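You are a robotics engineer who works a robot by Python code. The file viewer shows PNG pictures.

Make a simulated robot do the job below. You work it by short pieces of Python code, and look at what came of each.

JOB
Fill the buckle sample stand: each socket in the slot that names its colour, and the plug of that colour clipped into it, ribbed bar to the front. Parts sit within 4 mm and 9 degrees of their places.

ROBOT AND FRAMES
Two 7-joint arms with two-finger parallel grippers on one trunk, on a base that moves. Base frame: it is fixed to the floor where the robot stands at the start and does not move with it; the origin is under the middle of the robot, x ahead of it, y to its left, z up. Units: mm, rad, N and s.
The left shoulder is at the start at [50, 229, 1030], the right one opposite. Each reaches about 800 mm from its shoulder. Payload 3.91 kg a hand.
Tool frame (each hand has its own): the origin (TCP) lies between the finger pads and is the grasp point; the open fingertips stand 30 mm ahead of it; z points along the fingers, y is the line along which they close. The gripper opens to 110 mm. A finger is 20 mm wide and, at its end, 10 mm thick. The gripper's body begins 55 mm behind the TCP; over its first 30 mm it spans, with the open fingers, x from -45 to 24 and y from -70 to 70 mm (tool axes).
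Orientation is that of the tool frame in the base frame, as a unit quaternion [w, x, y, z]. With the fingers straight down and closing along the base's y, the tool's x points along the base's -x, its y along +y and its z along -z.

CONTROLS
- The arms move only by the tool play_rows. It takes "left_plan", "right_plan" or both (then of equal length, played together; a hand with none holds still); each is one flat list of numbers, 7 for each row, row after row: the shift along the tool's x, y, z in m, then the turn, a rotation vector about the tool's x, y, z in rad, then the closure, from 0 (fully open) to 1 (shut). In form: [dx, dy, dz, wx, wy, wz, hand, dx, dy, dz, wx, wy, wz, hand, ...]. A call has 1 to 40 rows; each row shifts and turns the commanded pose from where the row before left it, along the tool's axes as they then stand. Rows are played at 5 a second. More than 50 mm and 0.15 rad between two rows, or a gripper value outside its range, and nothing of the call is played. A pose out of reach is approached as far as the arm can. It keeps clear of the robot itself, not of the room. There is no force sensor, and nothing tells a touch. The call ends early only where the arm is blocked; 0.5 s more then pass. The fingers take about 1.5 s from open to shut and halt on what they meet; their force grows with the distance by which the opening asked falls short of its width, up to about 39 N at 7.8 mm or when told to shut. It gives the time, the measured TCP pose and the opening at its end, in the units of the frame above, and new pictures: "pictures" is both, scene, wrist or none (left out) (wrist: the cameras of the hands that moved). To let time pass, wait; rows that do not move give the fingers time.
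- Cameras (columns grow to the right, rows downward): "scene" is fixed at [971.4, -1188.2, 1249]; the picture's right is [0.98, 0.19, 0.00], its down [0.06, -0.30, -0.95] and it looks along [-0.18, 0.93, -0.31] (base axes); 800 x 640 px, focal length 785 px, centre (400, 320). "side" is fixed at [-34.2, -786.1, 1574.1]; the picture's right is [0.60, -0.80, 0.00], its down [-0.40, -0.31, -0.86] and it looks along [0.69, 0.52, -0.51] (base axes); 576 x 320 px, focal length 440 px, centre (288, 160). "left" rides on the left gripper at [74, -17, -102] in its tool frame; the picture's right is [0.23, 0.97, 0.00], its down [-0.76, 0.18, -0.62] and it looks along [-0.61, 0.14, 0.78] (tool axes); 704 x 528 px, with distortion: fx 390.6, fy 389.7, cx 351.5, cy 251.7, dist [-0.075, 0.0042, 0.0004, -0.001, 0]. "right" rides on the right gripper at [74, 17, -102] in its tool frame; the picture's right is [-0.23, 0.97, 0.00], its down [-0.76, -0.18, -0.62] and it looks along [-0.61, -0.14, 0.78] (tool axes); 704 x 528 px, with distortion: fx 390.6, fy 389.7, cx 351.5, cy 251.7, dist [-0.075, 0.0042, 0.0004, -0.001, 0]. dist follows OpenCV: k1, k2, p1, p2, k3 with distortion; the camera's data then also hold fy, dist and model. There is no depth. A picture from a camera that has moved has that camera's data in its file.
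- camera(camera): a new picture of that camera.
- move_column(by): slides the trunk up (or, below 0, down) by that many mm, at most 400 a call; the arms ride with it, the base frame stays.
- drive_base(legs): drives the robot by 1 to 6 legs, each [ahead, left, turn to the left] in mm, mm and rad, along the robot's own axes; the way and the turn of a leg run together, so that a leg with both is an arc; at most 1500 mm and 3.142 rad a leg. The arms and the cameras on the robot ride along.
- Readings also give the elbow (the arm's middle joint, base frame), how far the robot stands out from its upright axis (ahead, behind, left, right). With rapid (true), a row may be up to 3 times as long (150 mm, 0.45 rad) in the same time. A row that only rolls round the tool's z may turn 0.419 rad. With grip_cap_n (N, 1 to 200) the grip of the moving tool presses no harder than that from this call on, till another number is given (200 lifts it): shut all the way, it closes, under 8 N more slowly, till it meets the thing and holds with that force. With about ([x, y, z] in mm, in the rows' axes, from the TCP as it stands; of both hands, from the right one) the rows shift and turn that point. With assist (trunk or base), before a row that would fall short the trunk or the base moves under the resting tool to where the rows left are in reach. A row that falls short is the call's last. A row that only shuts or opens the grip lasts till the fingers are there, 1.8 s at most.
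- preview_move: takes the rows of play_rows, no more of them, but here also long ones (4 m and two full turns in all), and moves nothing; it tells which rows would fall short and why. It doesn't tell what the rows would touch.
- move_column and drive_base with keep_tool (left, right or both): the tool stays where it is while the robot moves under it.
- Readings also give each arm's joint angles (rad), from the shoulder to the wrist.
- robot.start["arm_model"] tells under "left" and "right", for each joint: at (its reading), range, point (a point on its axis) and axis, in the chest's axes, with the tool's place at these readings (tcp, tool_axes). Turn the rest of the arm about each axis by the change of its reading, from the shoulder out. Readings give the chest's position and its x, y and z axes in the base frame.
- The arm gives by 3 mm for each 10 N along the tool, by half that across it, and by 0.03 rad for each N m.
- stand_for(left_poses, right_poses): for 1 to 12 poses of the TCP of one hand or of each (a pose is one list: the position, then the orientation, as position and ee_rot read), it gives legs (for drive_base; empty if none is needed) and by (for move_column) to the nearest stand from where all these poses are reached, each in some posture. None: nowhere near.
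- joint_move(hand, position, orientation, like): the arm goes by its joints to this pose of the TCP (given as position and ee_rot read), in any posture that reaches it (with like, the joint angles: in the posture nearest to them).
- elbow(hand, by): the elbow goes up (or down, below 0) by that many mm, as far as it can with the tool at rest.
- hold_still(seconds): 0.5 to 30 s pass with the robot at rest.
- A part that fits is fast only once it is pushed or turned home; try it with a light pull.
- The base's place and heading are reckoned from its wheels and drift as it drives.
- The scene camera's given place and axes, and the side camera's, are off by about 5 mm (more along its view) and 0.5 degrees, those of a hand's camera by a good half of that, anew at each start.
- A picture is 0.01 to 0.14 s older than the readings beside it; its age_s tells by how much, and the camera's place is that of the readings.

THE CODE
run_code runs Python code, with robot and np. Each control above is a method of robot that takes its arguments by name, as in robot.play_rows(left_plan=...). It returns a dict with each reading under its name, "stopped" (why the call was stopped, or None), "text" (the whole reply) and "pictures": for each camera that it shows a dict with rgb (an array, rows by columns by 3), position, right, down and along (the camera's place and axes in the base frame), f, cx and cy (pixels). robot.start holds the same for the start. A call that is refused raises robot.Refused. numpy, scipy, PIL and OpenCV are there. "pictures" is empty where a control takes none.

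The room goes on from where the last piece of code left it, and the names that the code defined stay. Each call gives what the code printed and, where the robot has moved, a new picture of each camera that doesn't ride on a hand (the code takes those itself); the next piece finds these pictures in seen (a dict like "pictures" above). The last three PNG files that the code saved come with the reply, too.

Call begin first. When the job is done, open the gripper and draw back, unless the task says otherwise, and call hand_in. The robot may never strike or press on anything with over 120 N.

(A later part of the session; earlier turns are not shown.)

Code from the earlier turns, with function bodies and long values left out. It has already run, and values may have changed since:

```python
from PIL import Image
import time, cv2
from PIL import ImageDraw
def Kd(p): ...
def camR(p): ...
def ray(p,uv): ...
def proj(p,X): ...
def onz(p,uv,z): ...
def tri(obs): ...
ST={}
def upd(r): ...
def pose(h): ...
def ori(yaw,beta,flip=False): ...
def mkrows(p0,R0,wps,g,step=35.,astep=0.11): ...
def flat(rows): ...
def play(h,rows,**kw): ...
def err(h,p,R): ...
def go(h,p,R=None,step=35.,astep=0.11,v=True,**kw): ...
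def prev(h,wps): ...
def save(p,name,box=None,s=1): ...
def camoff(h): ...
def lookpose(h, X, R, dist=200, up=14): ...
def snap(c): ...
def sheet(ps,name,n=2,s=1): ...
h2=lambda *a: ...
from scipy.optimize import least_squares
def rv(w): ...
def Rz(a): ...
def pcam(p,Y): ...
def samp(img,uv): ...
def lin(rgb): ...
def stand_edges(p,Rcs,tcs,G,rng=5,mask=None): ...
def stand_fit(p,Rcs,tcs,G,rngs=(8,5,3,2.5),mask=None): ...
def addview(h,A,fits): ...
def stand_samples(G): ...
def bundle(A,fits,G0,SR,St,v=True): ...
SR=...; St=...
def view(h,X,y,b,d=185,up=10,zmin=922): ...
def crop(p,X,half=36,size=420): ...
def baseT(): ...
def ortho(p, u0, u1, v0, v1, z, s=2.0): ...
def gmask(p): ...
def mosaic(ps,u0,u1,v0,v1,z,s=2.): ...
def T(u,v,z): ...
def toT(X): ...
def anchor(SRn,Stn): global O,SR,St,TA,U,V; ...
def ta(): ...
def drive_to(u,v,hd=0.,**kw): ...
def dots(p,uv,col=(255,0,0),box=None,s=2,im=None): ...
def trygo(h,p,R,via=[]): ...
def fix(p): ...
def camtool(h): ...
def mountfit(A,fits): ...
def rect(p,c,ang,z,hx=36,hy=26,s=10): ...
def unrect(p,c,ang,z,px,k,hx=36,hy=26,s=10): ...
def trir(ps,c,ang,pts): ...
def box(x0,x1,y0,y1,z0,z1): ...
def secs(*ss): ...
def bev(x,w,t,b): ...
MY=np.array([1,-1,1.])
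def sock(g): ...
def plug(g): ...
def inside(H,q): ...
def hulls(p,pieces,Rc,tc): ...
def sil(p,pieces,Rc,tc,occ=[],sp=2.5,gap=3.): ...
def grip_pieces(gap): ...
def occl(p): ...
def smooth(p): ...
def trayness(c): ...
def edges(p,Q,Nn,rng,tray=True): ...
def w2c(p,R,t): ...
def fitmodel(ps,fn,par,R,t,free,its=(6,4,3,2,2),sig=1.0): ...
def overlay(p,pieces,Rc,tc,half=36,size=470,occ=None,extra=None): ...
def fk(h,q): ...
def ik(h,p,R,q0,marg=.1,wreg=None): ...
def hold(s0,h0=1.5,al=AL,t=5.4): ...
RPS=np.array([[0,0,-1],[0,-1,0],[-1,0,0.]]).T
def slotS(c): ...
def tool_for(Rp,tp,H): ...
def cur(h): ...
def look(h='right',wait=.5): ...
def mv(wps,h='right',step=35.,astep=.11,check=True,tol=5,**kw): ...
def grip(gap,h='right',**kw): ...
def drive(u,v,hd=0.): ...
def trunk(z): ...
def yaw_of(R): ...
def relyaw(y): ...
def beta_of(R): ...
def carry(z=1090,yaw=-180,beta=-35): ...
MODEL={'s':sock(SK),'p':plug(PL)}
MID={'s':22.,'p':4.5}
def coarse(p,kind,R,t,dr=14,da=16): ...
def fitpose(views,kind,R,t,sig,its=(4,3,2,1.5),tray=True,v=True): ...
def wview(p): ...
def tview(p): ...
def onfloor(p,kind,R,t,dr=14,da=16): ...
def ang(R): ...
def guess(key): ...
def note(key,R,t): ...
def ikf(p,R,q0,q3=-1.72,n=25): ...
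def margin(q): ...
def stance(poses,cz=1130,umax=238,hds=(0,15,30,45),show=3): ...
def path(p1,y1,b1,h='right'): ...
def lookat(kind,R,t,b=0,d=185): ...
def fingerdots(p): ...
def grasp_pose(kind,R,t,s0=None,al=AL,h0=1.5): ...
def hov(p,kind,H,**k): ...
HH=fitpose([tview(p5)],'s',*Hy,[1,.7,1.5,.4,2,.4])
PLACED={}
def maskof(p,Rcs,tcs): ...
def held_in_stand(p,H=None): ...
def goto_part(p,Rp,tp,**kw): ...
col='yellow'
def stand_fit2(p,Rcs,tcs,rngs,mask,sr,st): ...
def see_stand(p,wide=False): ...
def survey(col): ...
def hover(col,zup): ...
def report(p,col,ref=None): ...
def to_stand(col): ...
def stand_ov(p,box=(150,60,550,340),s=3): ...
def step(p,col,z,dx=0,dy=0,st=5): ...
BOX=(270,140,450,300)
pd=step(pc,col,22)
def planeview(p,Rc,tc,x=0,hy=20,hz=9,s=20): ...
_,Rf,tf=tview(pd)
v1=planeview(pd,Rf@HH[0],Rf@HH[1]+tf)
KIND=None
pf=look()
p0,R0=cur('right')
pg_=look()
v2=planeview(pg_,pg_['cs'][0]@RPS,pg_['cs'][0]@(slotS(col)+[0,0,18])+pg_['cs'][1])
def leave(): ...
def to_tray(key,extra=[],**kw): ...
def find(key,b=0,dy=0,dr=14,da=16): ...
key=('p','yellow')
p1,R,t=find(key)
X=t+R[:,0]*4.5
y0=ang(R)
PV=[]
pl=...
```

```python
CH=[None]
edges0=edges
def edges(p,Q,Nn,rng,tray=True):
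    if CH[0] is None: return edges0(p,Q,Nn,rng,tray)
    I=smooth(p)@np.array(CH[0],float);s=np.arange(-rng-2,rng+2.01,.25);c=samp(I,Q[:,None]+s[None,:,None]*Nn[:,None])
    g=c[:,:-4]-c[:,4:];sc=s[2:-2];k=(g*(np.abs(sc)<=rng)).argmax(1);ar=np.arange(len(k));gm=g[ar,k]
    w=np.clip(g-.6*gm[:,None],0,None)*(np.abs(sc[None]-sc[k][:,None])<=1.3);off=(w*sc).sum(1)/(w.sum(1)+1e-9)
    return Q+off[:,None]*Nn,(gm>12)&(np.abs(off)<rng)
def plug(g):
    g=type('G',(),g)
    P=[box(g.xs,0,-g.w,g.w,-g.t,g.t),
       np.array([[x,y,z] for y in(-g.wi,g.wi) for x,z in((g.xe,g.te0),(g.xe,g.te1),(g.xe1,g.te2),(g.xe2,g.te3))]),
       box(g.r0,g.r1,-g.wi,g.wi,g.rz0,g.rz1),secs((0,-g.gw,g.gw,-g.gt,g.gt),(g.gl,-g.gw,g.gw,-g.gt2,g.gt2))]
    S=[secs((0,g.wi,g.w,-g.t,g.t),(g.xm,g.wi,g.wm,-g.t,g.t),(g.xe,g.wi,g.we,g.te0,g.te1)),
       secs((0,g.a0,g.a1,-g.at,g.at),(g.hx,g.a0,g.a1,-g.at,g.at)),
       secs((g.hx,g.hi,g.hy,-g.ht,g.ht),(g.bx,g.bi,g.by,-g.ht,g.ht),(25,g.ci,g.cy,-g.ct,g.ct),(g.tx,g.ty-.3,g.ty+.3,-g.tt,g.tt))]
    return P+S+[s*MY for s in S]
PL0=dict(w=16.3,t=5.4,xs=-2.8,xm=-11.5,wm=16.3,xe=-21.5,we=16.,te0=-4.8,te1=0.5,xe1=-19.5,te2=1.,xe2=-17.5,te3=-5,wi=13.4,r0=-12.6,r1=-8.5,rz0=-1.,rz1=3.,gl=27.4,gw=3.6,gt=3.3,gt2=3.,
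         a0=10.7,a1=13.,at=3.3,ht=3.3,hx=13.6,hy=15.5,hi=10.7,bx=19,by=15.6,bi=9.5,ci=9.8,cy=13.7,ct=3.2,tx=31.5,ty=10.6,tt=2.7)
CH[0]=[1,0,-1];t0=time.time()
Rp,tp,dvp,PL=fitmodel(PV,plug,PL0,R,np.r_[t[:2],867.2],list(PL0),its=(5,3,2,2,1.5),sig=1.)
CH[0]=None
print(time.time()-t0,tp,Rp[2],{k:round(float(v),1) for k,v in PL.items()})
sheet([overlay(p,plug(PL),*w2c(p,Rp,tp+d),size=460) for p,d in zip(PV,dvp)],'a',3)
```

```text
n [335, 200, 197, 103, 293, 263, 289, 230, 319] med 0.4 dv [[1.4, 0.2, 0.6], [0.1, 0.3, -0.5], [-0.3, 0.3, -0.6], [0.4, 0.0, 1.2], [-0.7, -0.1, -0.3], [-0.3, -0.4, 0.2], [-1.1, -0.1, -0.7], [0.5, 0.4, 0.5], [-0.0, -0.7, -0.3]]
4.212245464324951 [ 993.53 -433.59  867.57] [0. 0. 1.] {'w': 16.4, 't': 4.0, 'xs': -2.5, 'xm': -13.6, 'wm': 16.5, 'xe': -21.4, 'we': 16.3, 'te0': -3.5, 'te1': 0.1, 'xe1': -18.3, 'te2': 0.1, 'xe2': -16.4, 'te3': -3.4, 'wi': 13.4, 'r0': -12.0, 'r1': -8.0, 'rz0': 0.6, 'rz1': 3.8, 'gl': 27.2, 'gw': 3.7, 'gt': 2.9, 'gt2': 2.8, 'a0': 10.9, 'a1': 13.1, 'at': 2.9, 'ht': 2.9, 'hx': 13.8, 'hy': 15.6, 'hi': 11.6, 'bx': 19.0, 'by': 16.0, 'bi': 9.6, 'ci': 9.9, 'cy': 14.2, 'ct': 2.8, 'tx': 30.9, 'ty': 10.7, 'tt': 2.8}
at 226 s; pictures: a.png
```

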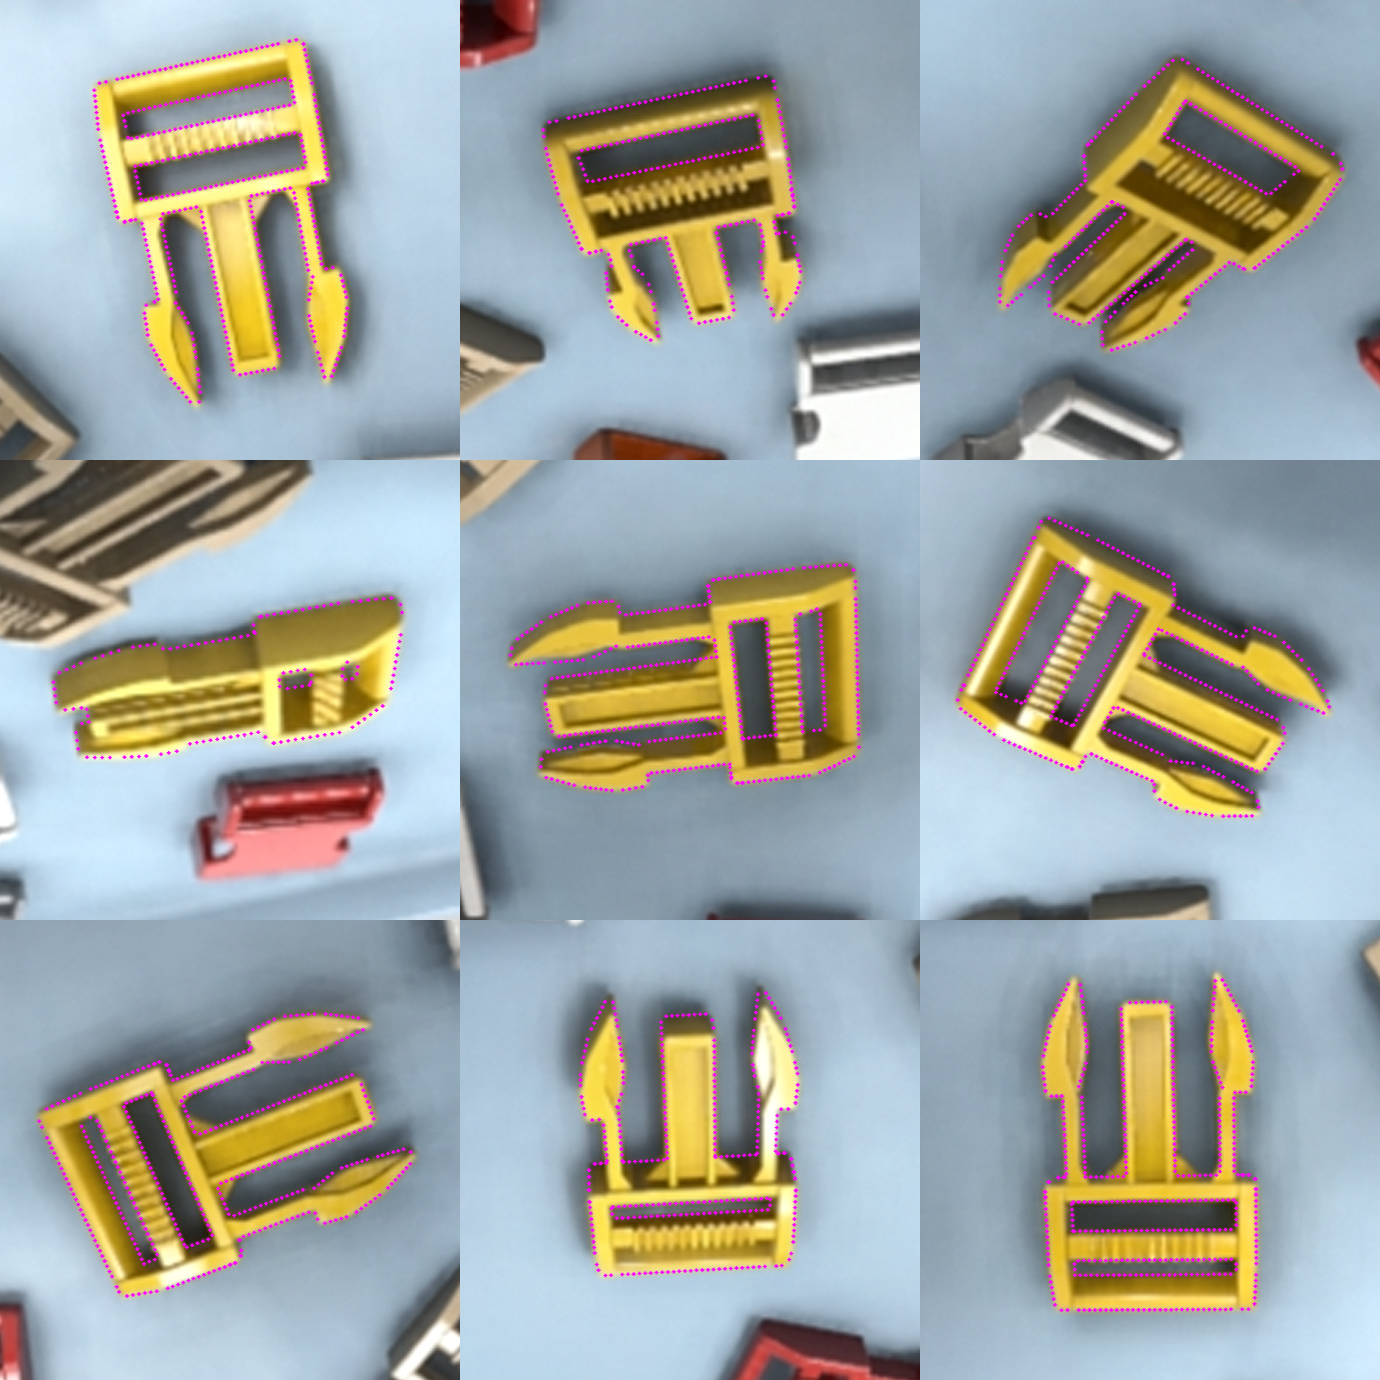

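```python
MODEL['p']=plug(PL);FLOOR=862.4;HT={'s':5.4,'p':4.9};S0X={'s':-3.,'p':-21.5};ALK={'s':20.,'p':15.};H0={'s':1.5,'p':1.1}
def grasp_pose(kind,R,t,s0=None,al=None,h0=None):
    Rf=Rz(np.radians(ang(R)));tf=np.r_[t[:2],t[2]-HT[kind]+5.4]
    return tool_for(Rf,tf,hold(S0X[kind] if s0 is None else s0,H0[kind] if h0 is None else h0,ALK[kind] if al is None else al))
def pregrasp(key,R,t,gap=42,up=20,**k):
    kind=key[0];grip(gap);pg,Rg=grasp_pose(kind,R,t,**k)
    mv([(pg+[0,0,up],Rg)],step=20)
    p=look();R2,t2=onfloor(p,kind,R,t,4,4)
    R2,t2=fitpose([wview(p)],kind,R2,np.r_[t2[:2],t2[2]],[.2,.2,10,5,5,1.]);note(key,R2,t2)
    return p,R2,t2
def take(key,R,t,lift=45,**k):
    global HH,KIND
    kind=key[0];pg,Rg=grasp_pose(kind,R,t,**k);mv([(pg,Rg)],step=8)
    p3=look();H3=fitpose([tview(p3)],kind,Rg.T@R,Rg.T@(t-pg),[.3,.3,3,1,1,.5])
    g=grip(0);mv([(pg+[0,0,lift],Rg)],step=12)
    p5=look();Rl=H3[0]@Rz(-np.arcsin(H3[0][1,0]))
    HH=fitpose([tview(p5)],kind,Rl,H3[1]*[1,0,1],[1,.7,1.5,.5,2,.5]);KIND=kind
    print('gap',g,p5['gap'],'held at',HH[1],'planned',Rg.T@(t-pg));return p3,H3,p5
p1,R,t=find(key,dr=5,da=4)
p2,R,t=pregrasp(key,R,t)
p3,H3,p5=take(key,R,t)
sheet([overlay(p2,MODEL['p'],*w2c(p2,R,t)),hov(p3,'p',H3),hov(p5,'p',HH)],'a',3)
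```

```text
coarse 0.23 fit n=134/399 med=0.12 drot [ 0.01  0.07 -0.26] dpos [ 0.29  0.67 -0.12]
('p', 'yellow') (np.float64(911.8), np.float64(-586.7), np.float64(-100.6)) z 867.18
coarse 0.29 fit n=136/310 med=0.14 drot [-0.08  0.02 -0.22] dpos [ 1.18  1.14 -0.35]
fit n=136/311 med=0.11 drot [-0.07 -0.06  0.05] dpos [ 0.2  -0.04 -0.24]
('p', 'yellow') (np.float64(911.8), np.float64(-587.1), np.float64(-100.7)) z 866.59
fit n=143/319 med=0.12 drot [-0.06 -0.14  0.03] dpos [ 0.04 -0.12 -0.54]
fit n=193/253 med=0.20 drot [-0.43 -0.26 -0.28] dpos [ 0.23 -0.17 -0.29]
gap 32.2 32.2 held at [-11.8   -0.17  32.76] planned [-11.75  -0.    31.89]
at 240 s; pictures: scene, side, a.png
```

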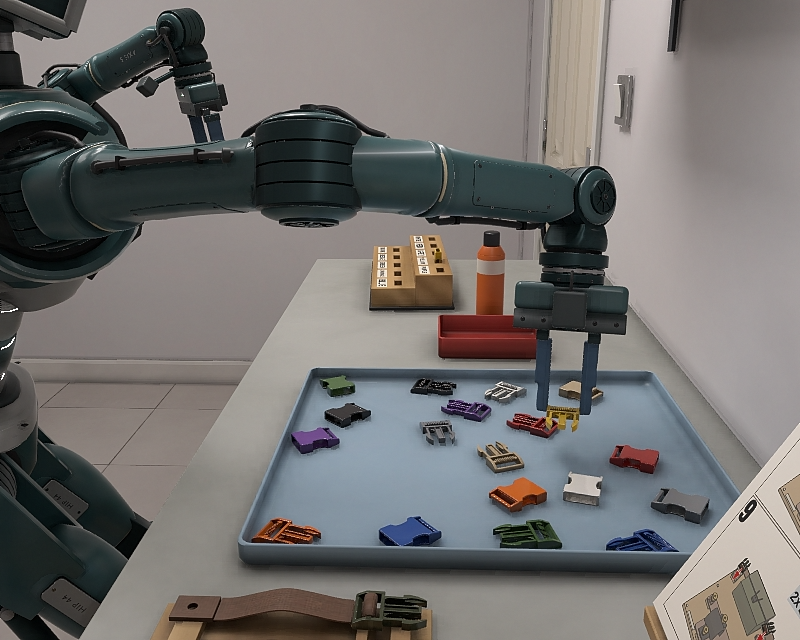

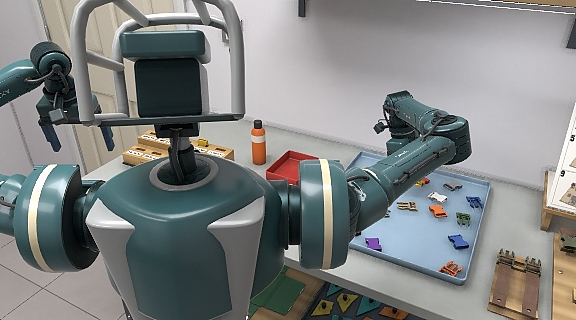

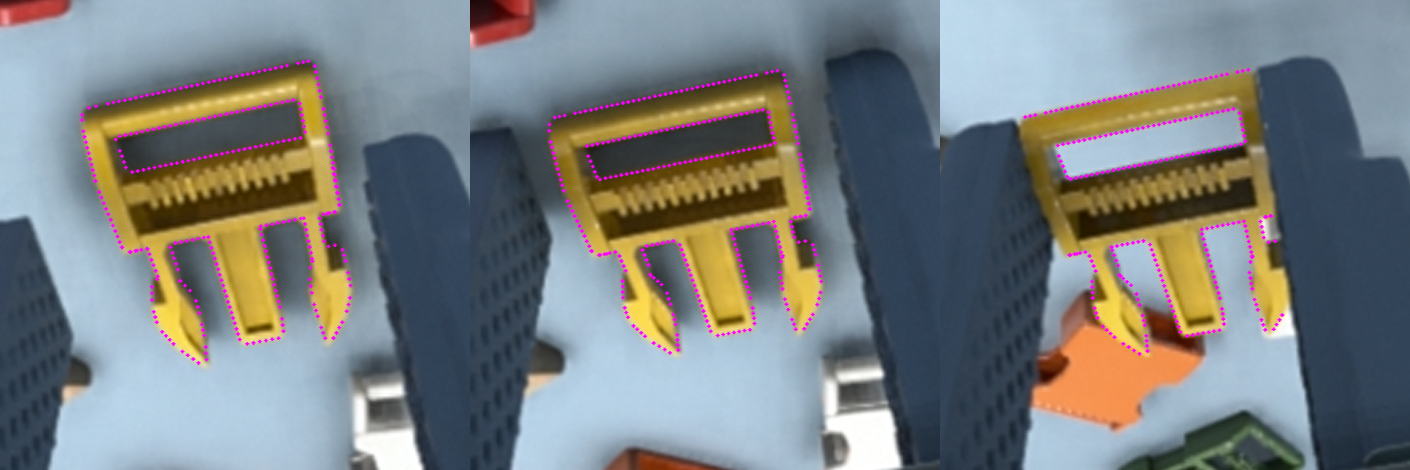

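```python
MW,MD,MZ=13.95,3.8,19.
def see_mouth(p,col,rngs=(4,2.5,2),v=True):
    Rcs,tcs=p['cs'];R0,t0=PLACED[('s',col)];t0=np.r_[t0[:2],slotS(col)[2]+MZ]
    P=[];N=[]
    for s in(-1,1):
        for y in np.linspace(-12,12,17): P.append([0,y,s*MD]);N.append([0,0,s])
        for z in np.linspace(-2.4,2.4,5): P.append([0,s*MW,z]);N.append([0,s,0])
    P=np.array(P,float);N=np.array(N,float);I=smooth(p).max(-1)*.5+smooth(p).mean(-1)*.5;x=np.zeros(3)
    Hs=occl(p)
    if KIND:
        _,Rf,tf=tview(p);Hs+=[h for _,h in hulls(p,MODEL[KIND],Rf@HH[0],Rf@HH[1]+tf)]
    def ps(x): return Rz(x[2])@R0,t0+[x[0],x[1],0]
    def pr(x,P): R,t=ps(x);return pcam(p,(P@R.T+t)@Rcs.T+tcs)
    for rng in rngs:
        uv=pr(x,P);tt=pr(x,P+np.cross(N,[1,0,0])*.5)-uv;tt/=np.linalg.norm(tt,axis=1)[:,None];n=np.c_[tt[:,1],-tt[:,0]];n*=np.sign((n*(pr(x,P+.5*N)-uv)).sum(1))[:,None]
        s=np.arange(-rng-2,rng+2.01,.25);c=samp(I,uv[:,None]+s[None,:,None]*n[:,None]);g=c[:,4:]-c[:,:-4];sc=s[2:-2]
        k=(g*(np.abs(sc)<=rng)).argmax(1);gm=g[np.arange(len(k)),k];w=np.clip(g-.6*gm[:,None],0,None)*(np.abs(sc[None]-sc[k][:,None])<=1.3)
        f=uv+((w*sc).sum(1)/(w.sum(1)+1e-9))[:,None]*n;ok=gm>3
        for H in Hs:
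            for d in(-2,0,2): ok&=~inside(H,uv+d*n)
        rr=lambda x:((pr(x,P[ok])-f[ok])*n[ok]).sum(1)
        def res(x): r=rr(x)/.5;return np.r_[np.sign(r)*np.sqrt(np.log1p(r*r)),x/[2,2,.04]]
        x=least_squares(res,x,x_scale=[1,1,.02]).x
    R,t=ps(x);PLACED[('s',col)]=(R,t);p['mouth']=pr(x,P)
    if v: print(f'mouth n={ok.sum()} med={np.median(np.abs(rr(x))):.2f}',t-slotS(col),'yaw',round(ang(R@RPS.T),2))
    return R,t
def pov(p,box=(280,150,440,310),s=3):
    im=Image.fromarray(stand_ov(p,box,s))
    if 'mouth' in p: im=dots(p,p['mouth'],(0,255,0),box,s,im)
    return np.array(im)
ps=to_stand(col)
p=hover(col,MZ+31+12);see_mouth(p,col)
sheet([pov(p,s=4),stand_ov(ps,(0,0,704,340),1)],'a');print(ST['right_joint angles'])
```

```text
base [110.85 210.22] 1.0 None
stand n=293 med=0.08 tilt [-0.02  0.06] shift [3.32 7.93 0.26]
anchor shift [2.77 8.13 0.26] 0.36
stand n=39 med=0.08 tilt [-0.04  0.03] shift [ 0.52 -0.75  0.83]
held [-0.61  0.23 60.9 ] [ 0.04  0.03 -0.12]
mouth n=38 med=0.07 [ 0.19  0.02 19.  ] yaw -0.23
[1.847, 0.723, -1.831, 1.763, -2.716, 0.951, 1.518]
at 256 s; pictures: scene, side, a.png
```

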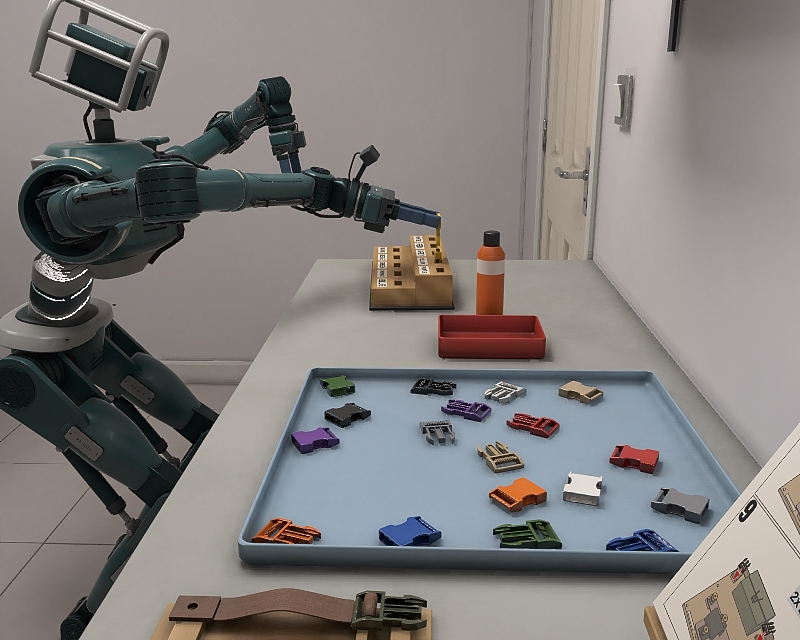

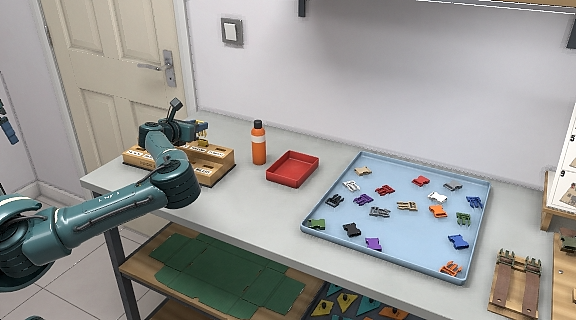

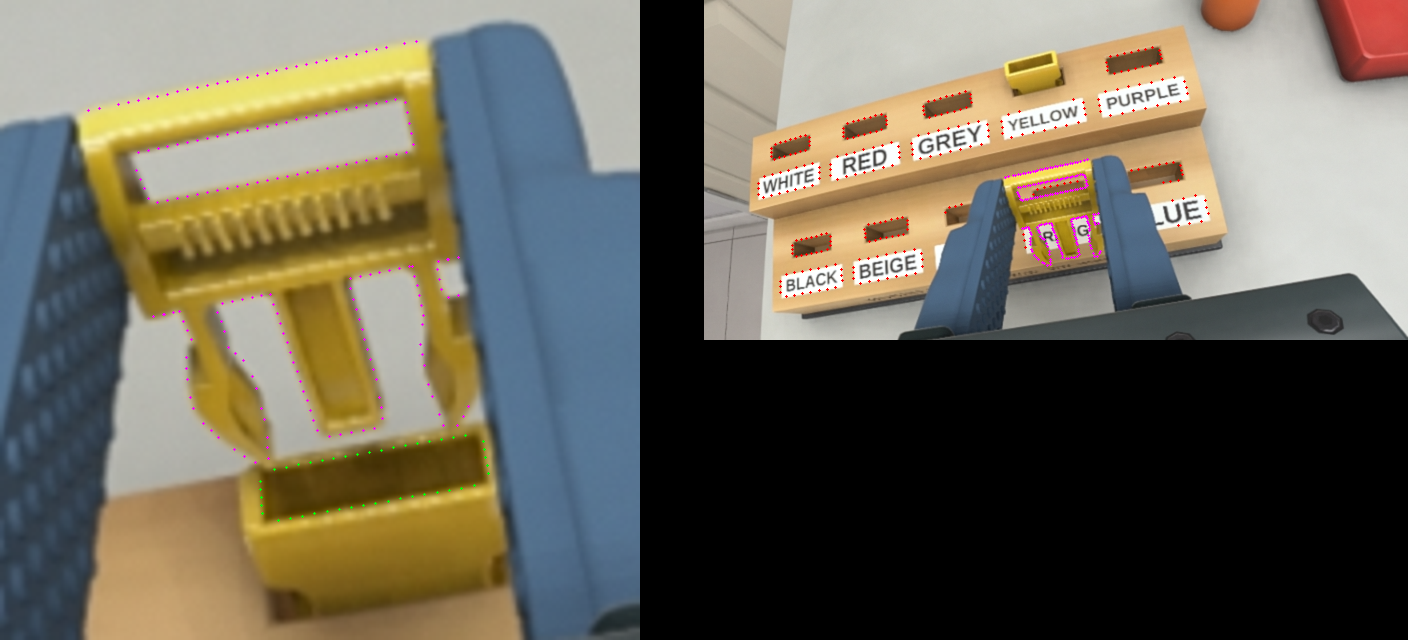

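```python
def refit(p,sig=[.3,.5,.4,.25,.3,.25]):
    global HH
    HH=fitpose([tview(p)],KIND,*HH,sig,its=(2,1.5,1.5),tray=False)
def pstep(p,col,z,dx=0,dy=0,st=4,mouth=True):
    """z: height of the plug's shoulder over the mouth"""
    R,t=PLACED[('s',col)];goto_part(p,R,t+[dx,dy,z],step=st,astep=.03);q=look();see_stand(q)
    if mouth: see_mouth(q,col,(2.5,2))
    report(q,col,PLACED[('s',col)][1]);return q
refit(p)
pa=pstep(p,col,35);pb=pstep(pa,col,32)
sheet([pov(q,(300,190,430,290),5.4) for q in (pa,pb)],'a')
```

```text
fit n=247/253 med=0.23 drot [0.12 0.09 0.15] dpos [-0.04  0.06 -0.13]
stand n=48 med=0.13 tilt [-0.    0.03] shift [-0.38  0.02  0.87]
mouth n=36 med=0.08 [ 0.15  0.32 19.  ] yaw -0.17
held [ 1.09 -1.13 35.71] [-0.18 -0.09 -0.26]
stand n=54 med=0.12 tilt [0.02 0.06] shift [-0.12 -0.57 -0.6 ]
mouth n=27 med=0.16 [ 0.75  0.27 19.  ] yaw 0.23
held [ 0.05  0.15 31.53] [ 0.4  -0.06 -0.21]
at 259 s; pictures: scene, side, a.png
```

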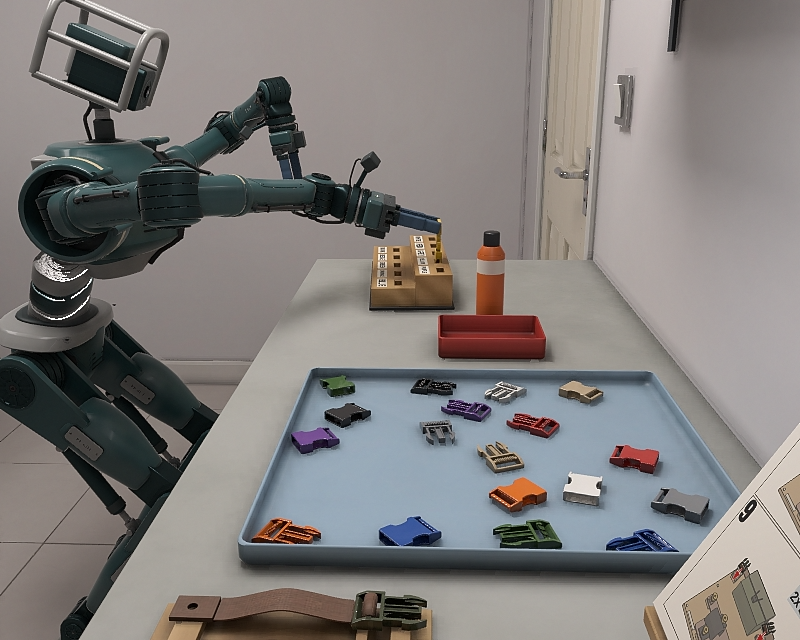

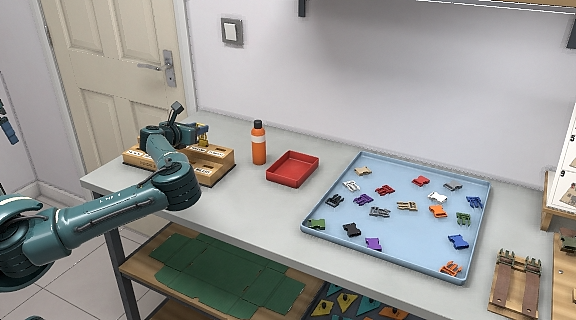

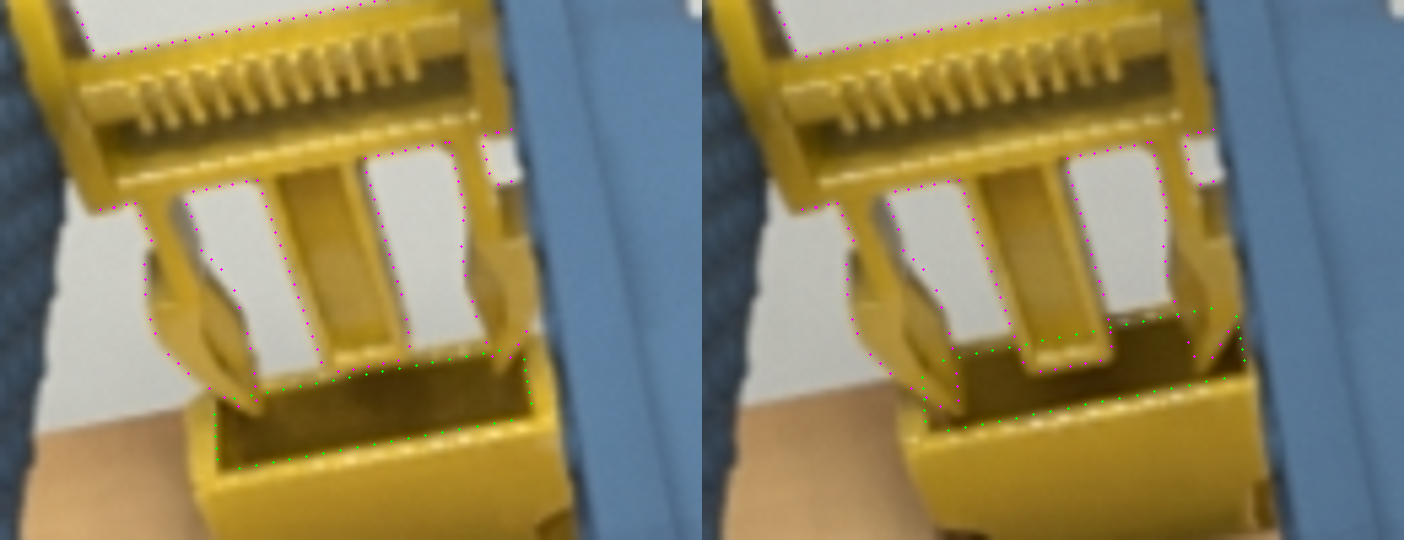

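```python
def inhand(p):
    H=fitpose([tview(p)],KIND,*HH,[1,3,1,1,.5,1],its=(3,2,1.5),tray=False);return H
pc=pstep(pb,col,25.5,st=2,mouth=False);inhand(pc)
sheet([pov(q,(280,150,440,300),4.4) for q in (pb,pc)],'a')
```

```text
stand n=55 med=0.13 tilt [-0.01  0.04] shift [ 0.65  0.42 -0.46]
held [ 0.19 -0.65 26.09] [-0.05 -0.05  0.35]
fit n=243/254 med=0.20 drot [-0.11 -1.3  -0.22] dpos [ 0.68 -0.07 -0.43]
at 260 s; pictures: scene, side, a.png
```

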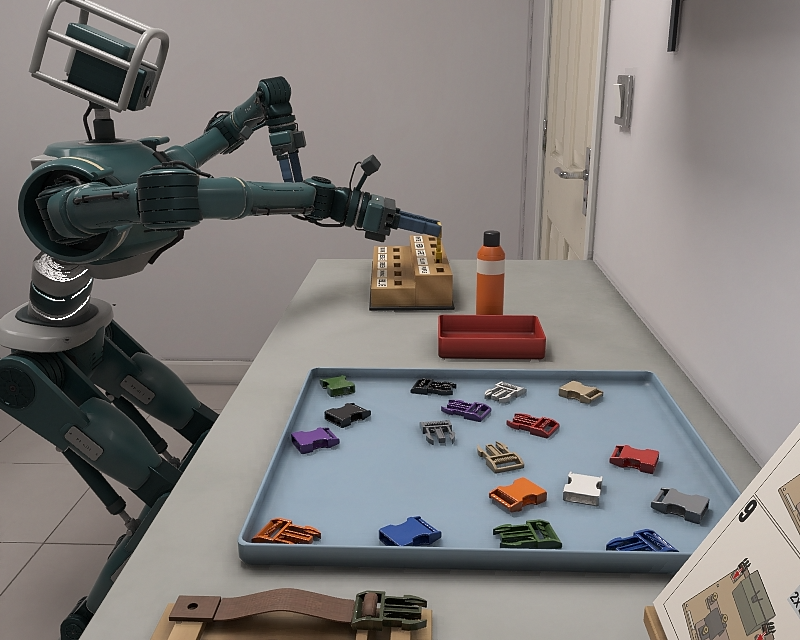

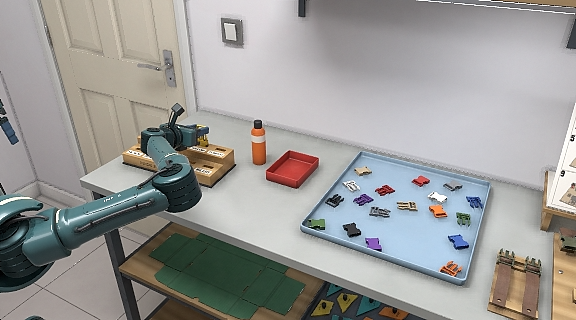

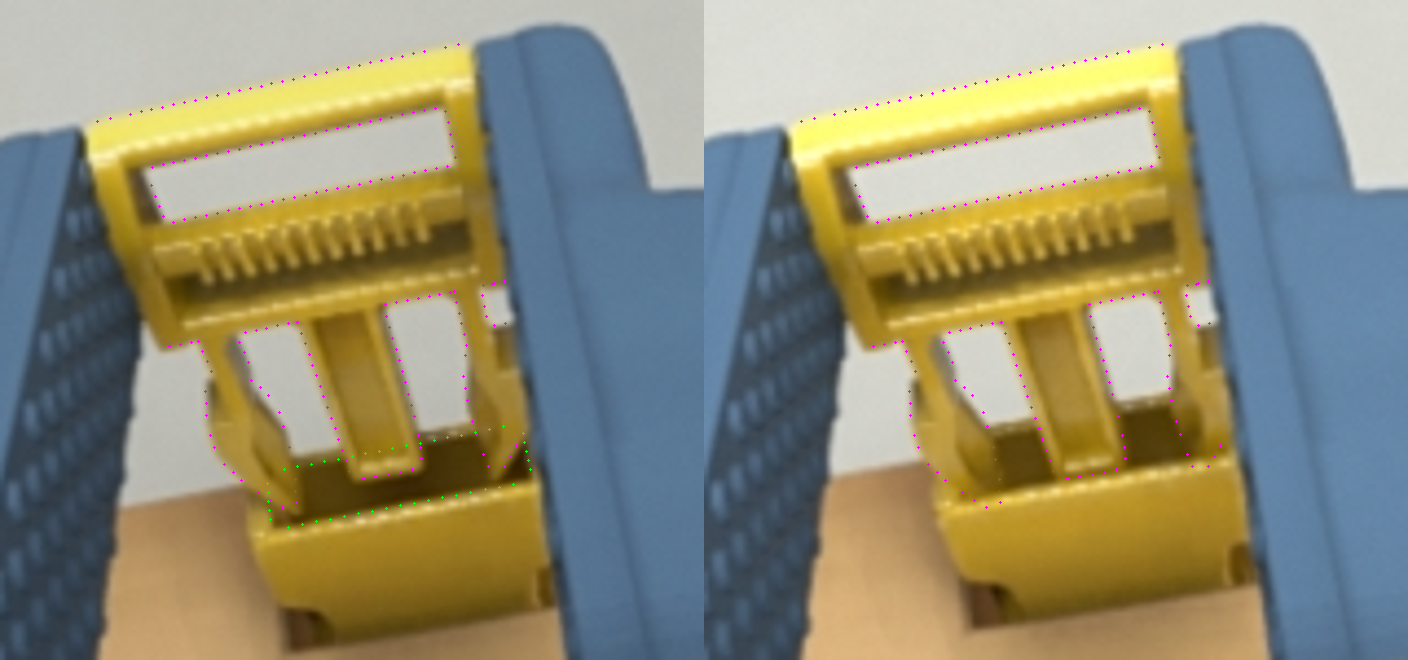

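```python
pd=pstep(pc,col,19,st=2,mouth=False);inhand(pd)
pe=pstep(pd,col,11,st=2,mouth=False);inhand(pe)
pf=pstep(pe,col,4,st=2,mouth=False);inhand(pf)
sheet([pov(q,(280,150,440,300),2.9) for q in (pd,pe,pf)],'a',3)
```

```text
stand n=55 med=0.16 tilt [0.   0.11] shift [-0.7  -0.75  0.46]
held [-0.44 -0.25 21.4 ] [-0.17 -0.35  0.23]
fit n=205/254 med=0.27 drot [-0.29 -0.9  -0.46] dpos [ 0.78 -0.18 -0.63]
stand n=83 med=0.16 tilt [0.03 0.05] shift [-0.05 -0.56 -0.06]
held [ 0.45  0.4  10.  ] [-0.13  0.18  0.15]
fit n=189/257 med=0.18 drot [-0.41 -1.43 -0.66] dpos [ 0.44 -0.25 -0.11]
stand n=85 med=0.18 tilt [0.04 0.03] shift [-0.91 -0.43  0.01]
held [-0.14  0.3   3.86] [ 0.33 -0.17  0.16]
fit n=178/263 med=0.12 drot [-0.24 -3.07 -0.37] dpos [ 0.95 -0.19 -0.25]
at 265 s; pictures: scene, side, a.png
```

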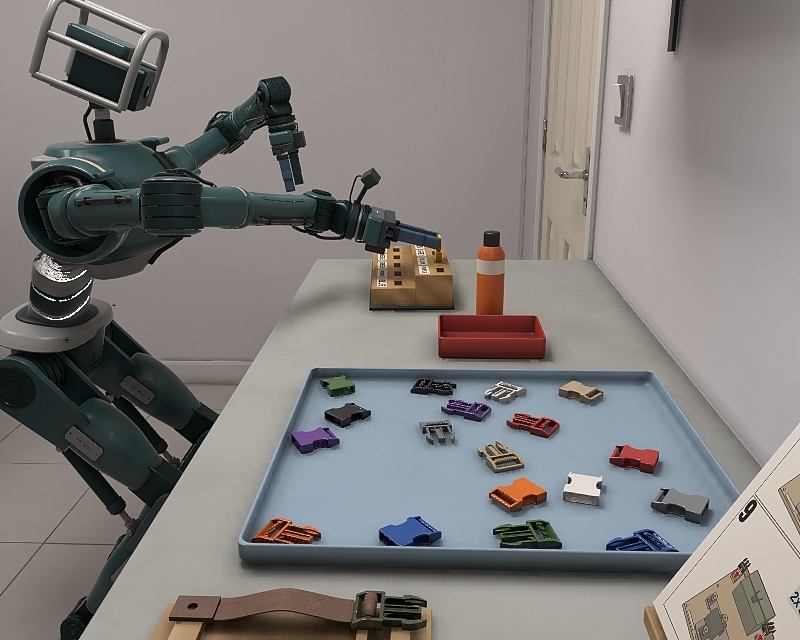

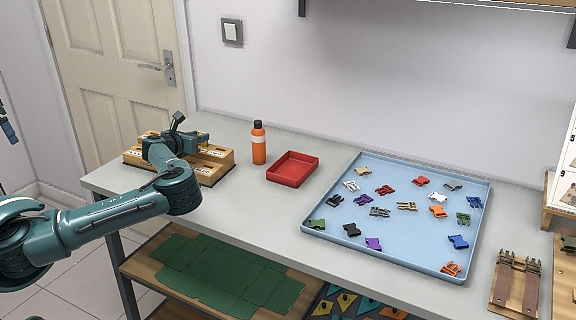

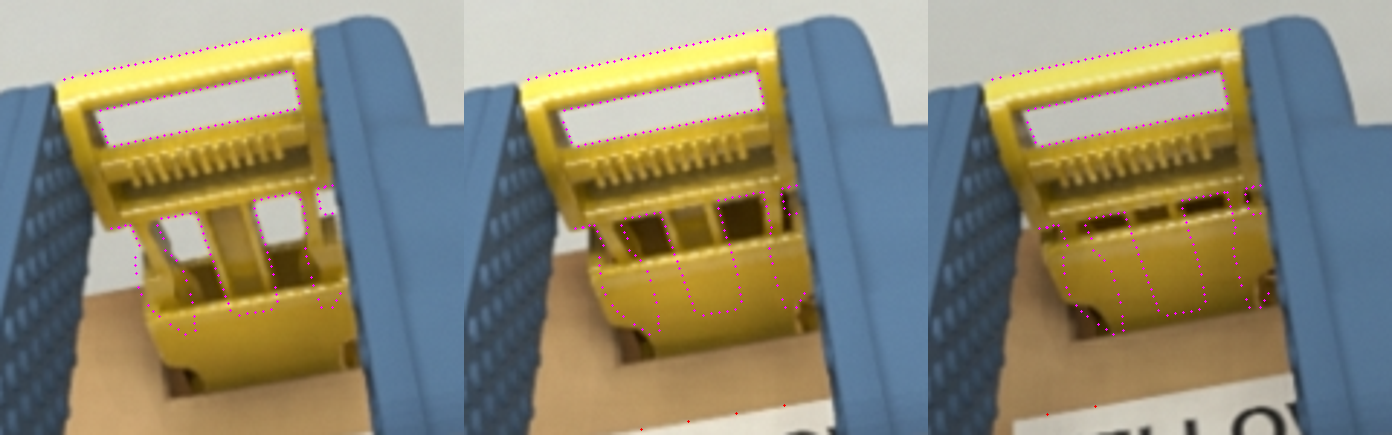

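```python
pg_=pstep(pf,col,-1.5,st=1.5,mouth=False)
ph=pstep(pg_,col,-1.5,st=1.5,mouth=False)
sheet([pov(q,(290,150,420,280),5.4) for q in (pg_,ph)],'a',2)
```

```text
stand n=89 med=0.21 tilt [0.07 0.01] shift [-0.15 -0.09 -0.43]
held [-0.46  0.2   1.06] [ 0.02 -0.4   0.34]
stand n=89 med=0.22 tilt [0.03 0.01] shift [0.24 0.25 0.21]
held [-0.15  0.1   1.04] [ 0.04 -0.14  0.37]
at 268 s; pictures: scene, side, a.png
```

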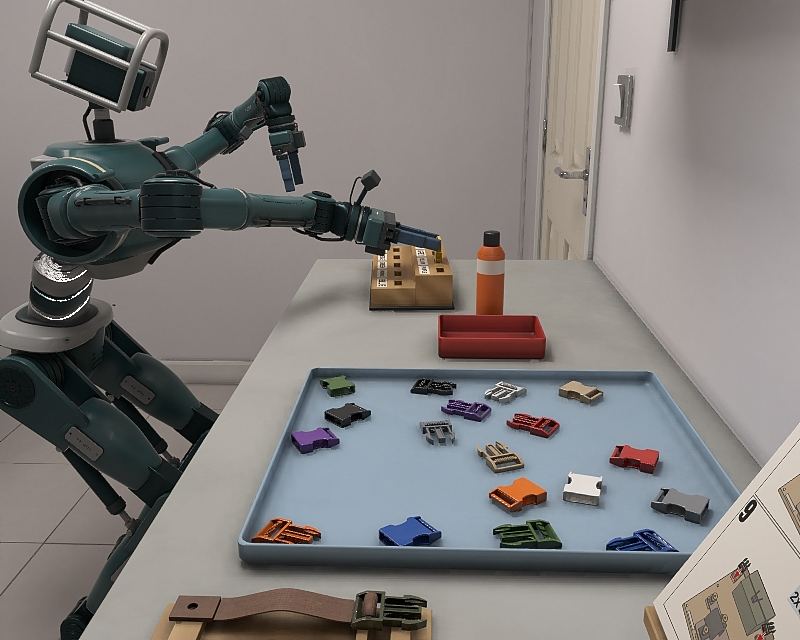

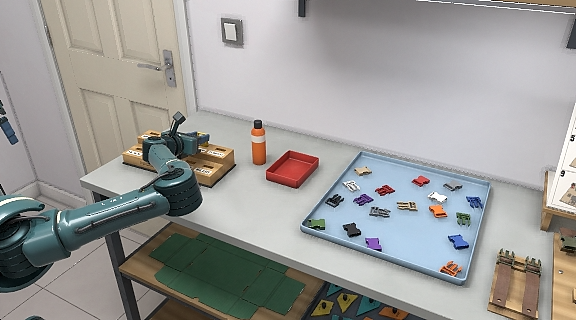

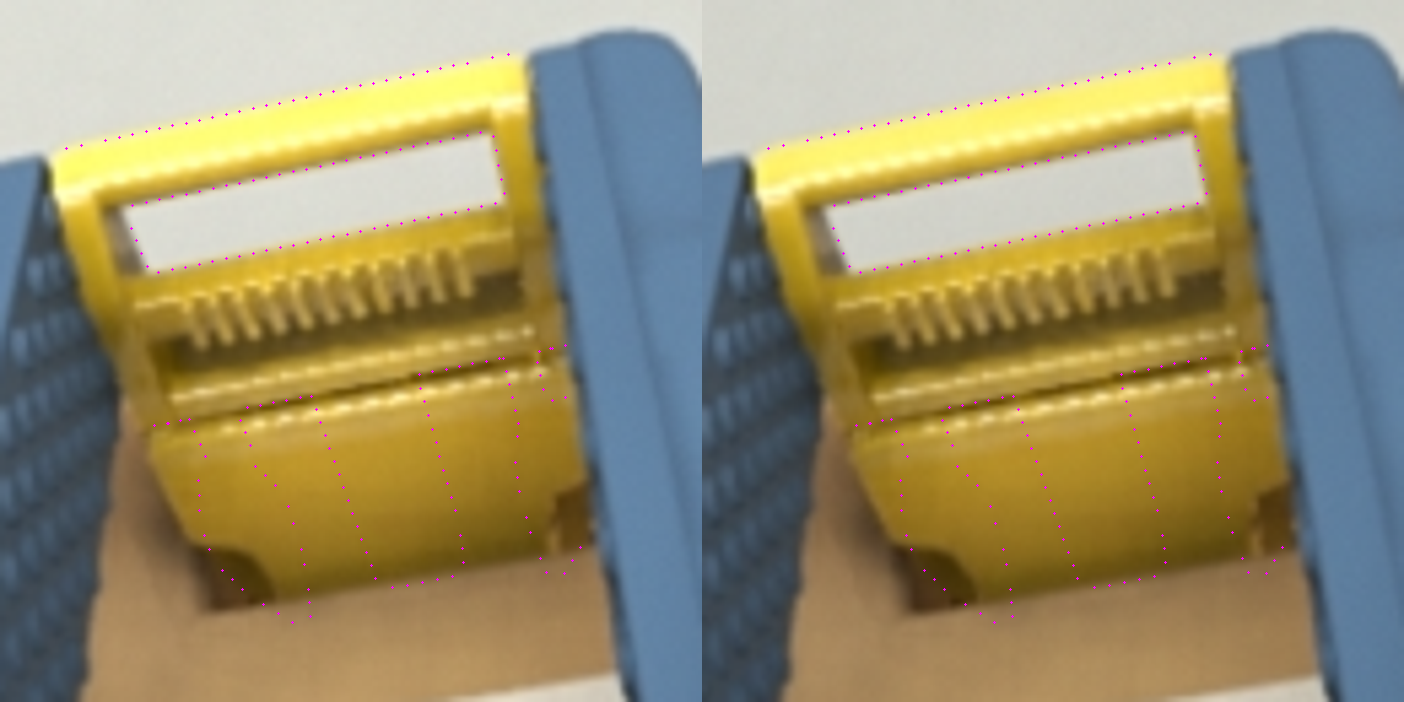

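```python
def up(dz,st=2):
    p0,R0=cur('right');mv([(p0+[0,0,dz],R0)],step=st,tol=9);q=look();see_stand(q);report(q,col,PLACED[('s',col)][1]);return q
pi=up(5);pj=up(13)
KIND=None;v=[pov(q,(290,150,420,290),5.4) for q in (pi,pj)];KIND='p';sheet(v,'a',2)
```

```text
stand n=91 med=0.19 tilt [0.1  0.12] shift [-2.12 -1.47  0.05]
held [ 0.2  -0.    1.17] [0.08 0.48 0.35]
stand n=82 med=0.13 tilt [ 0.02 -0.03] shift [-0.06 -0.15  0.11]
held [ 0.26 -0.1  11.87] [0.14 0.79 0.39]
at 271 s; pictures: scene, side, a.png
```

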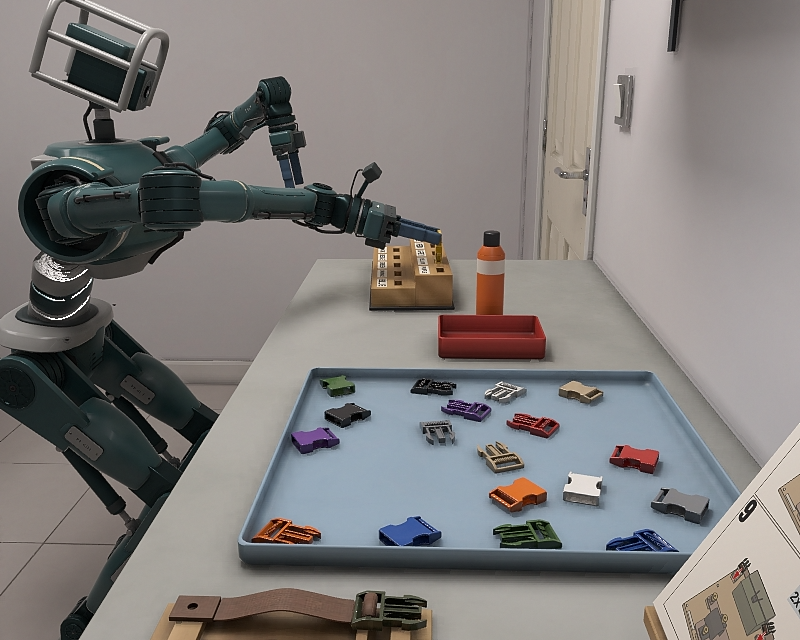

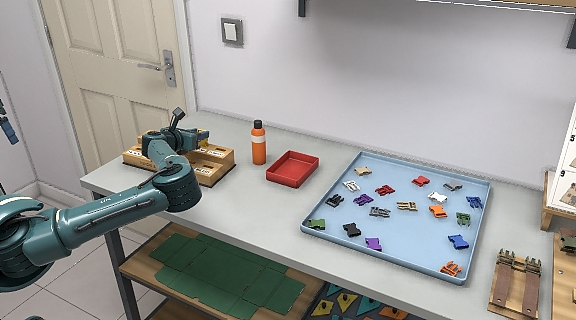

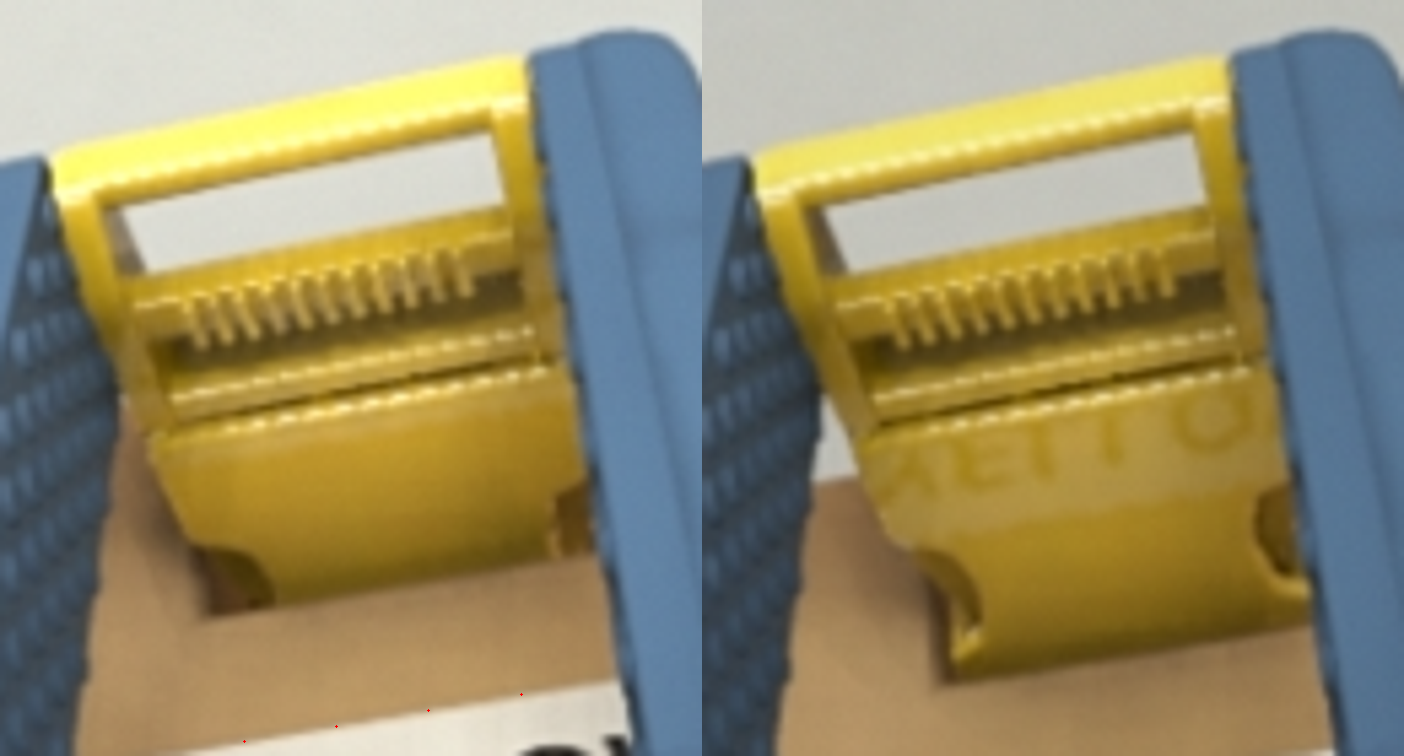

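```python
pk=pstep(pj,col,0.8,st=2.5,mouth=False)
grip(44);KIND=None;PLACED[('p',col)]=(RPS,slotS(col)+[0,0,20])
p0,R0=cur('right');mv([(p0-SR[:,0]*20+[0,0,10],R0),(p0-SR[:,0]*40+[0,0,70],R0)],step=15)
def frontview(X,b=40,d=200,dy=0):
    y=ang(SR)+dy;R=ori(y,b);pt=lookpose('right',X,R,d,8);print(toT(pt))
    p0,_=cur('right')
    if abs((yaw_of(cur('right')[1])-y+180)%360-180)>60: mv(path(np.r_[pt[:2],1050],y,25))
    mv(path(pt,y,b));return look()
grip(100)
X=SR@(slotS(col)+[0,0,18])+St
p=frontview(X);save(crop(p,X,36,900),'a')
```

```text
stand n=89 med=0.20 tilt [0.08 0.02] shift [-1.05 -0.75 -0.09]
held [-0.18 -0.77  1.91] [-0.28 -0.08  0.09]
[720.46  39.16 976.79]
at 286 s; pictures: scene, side, a.png
```

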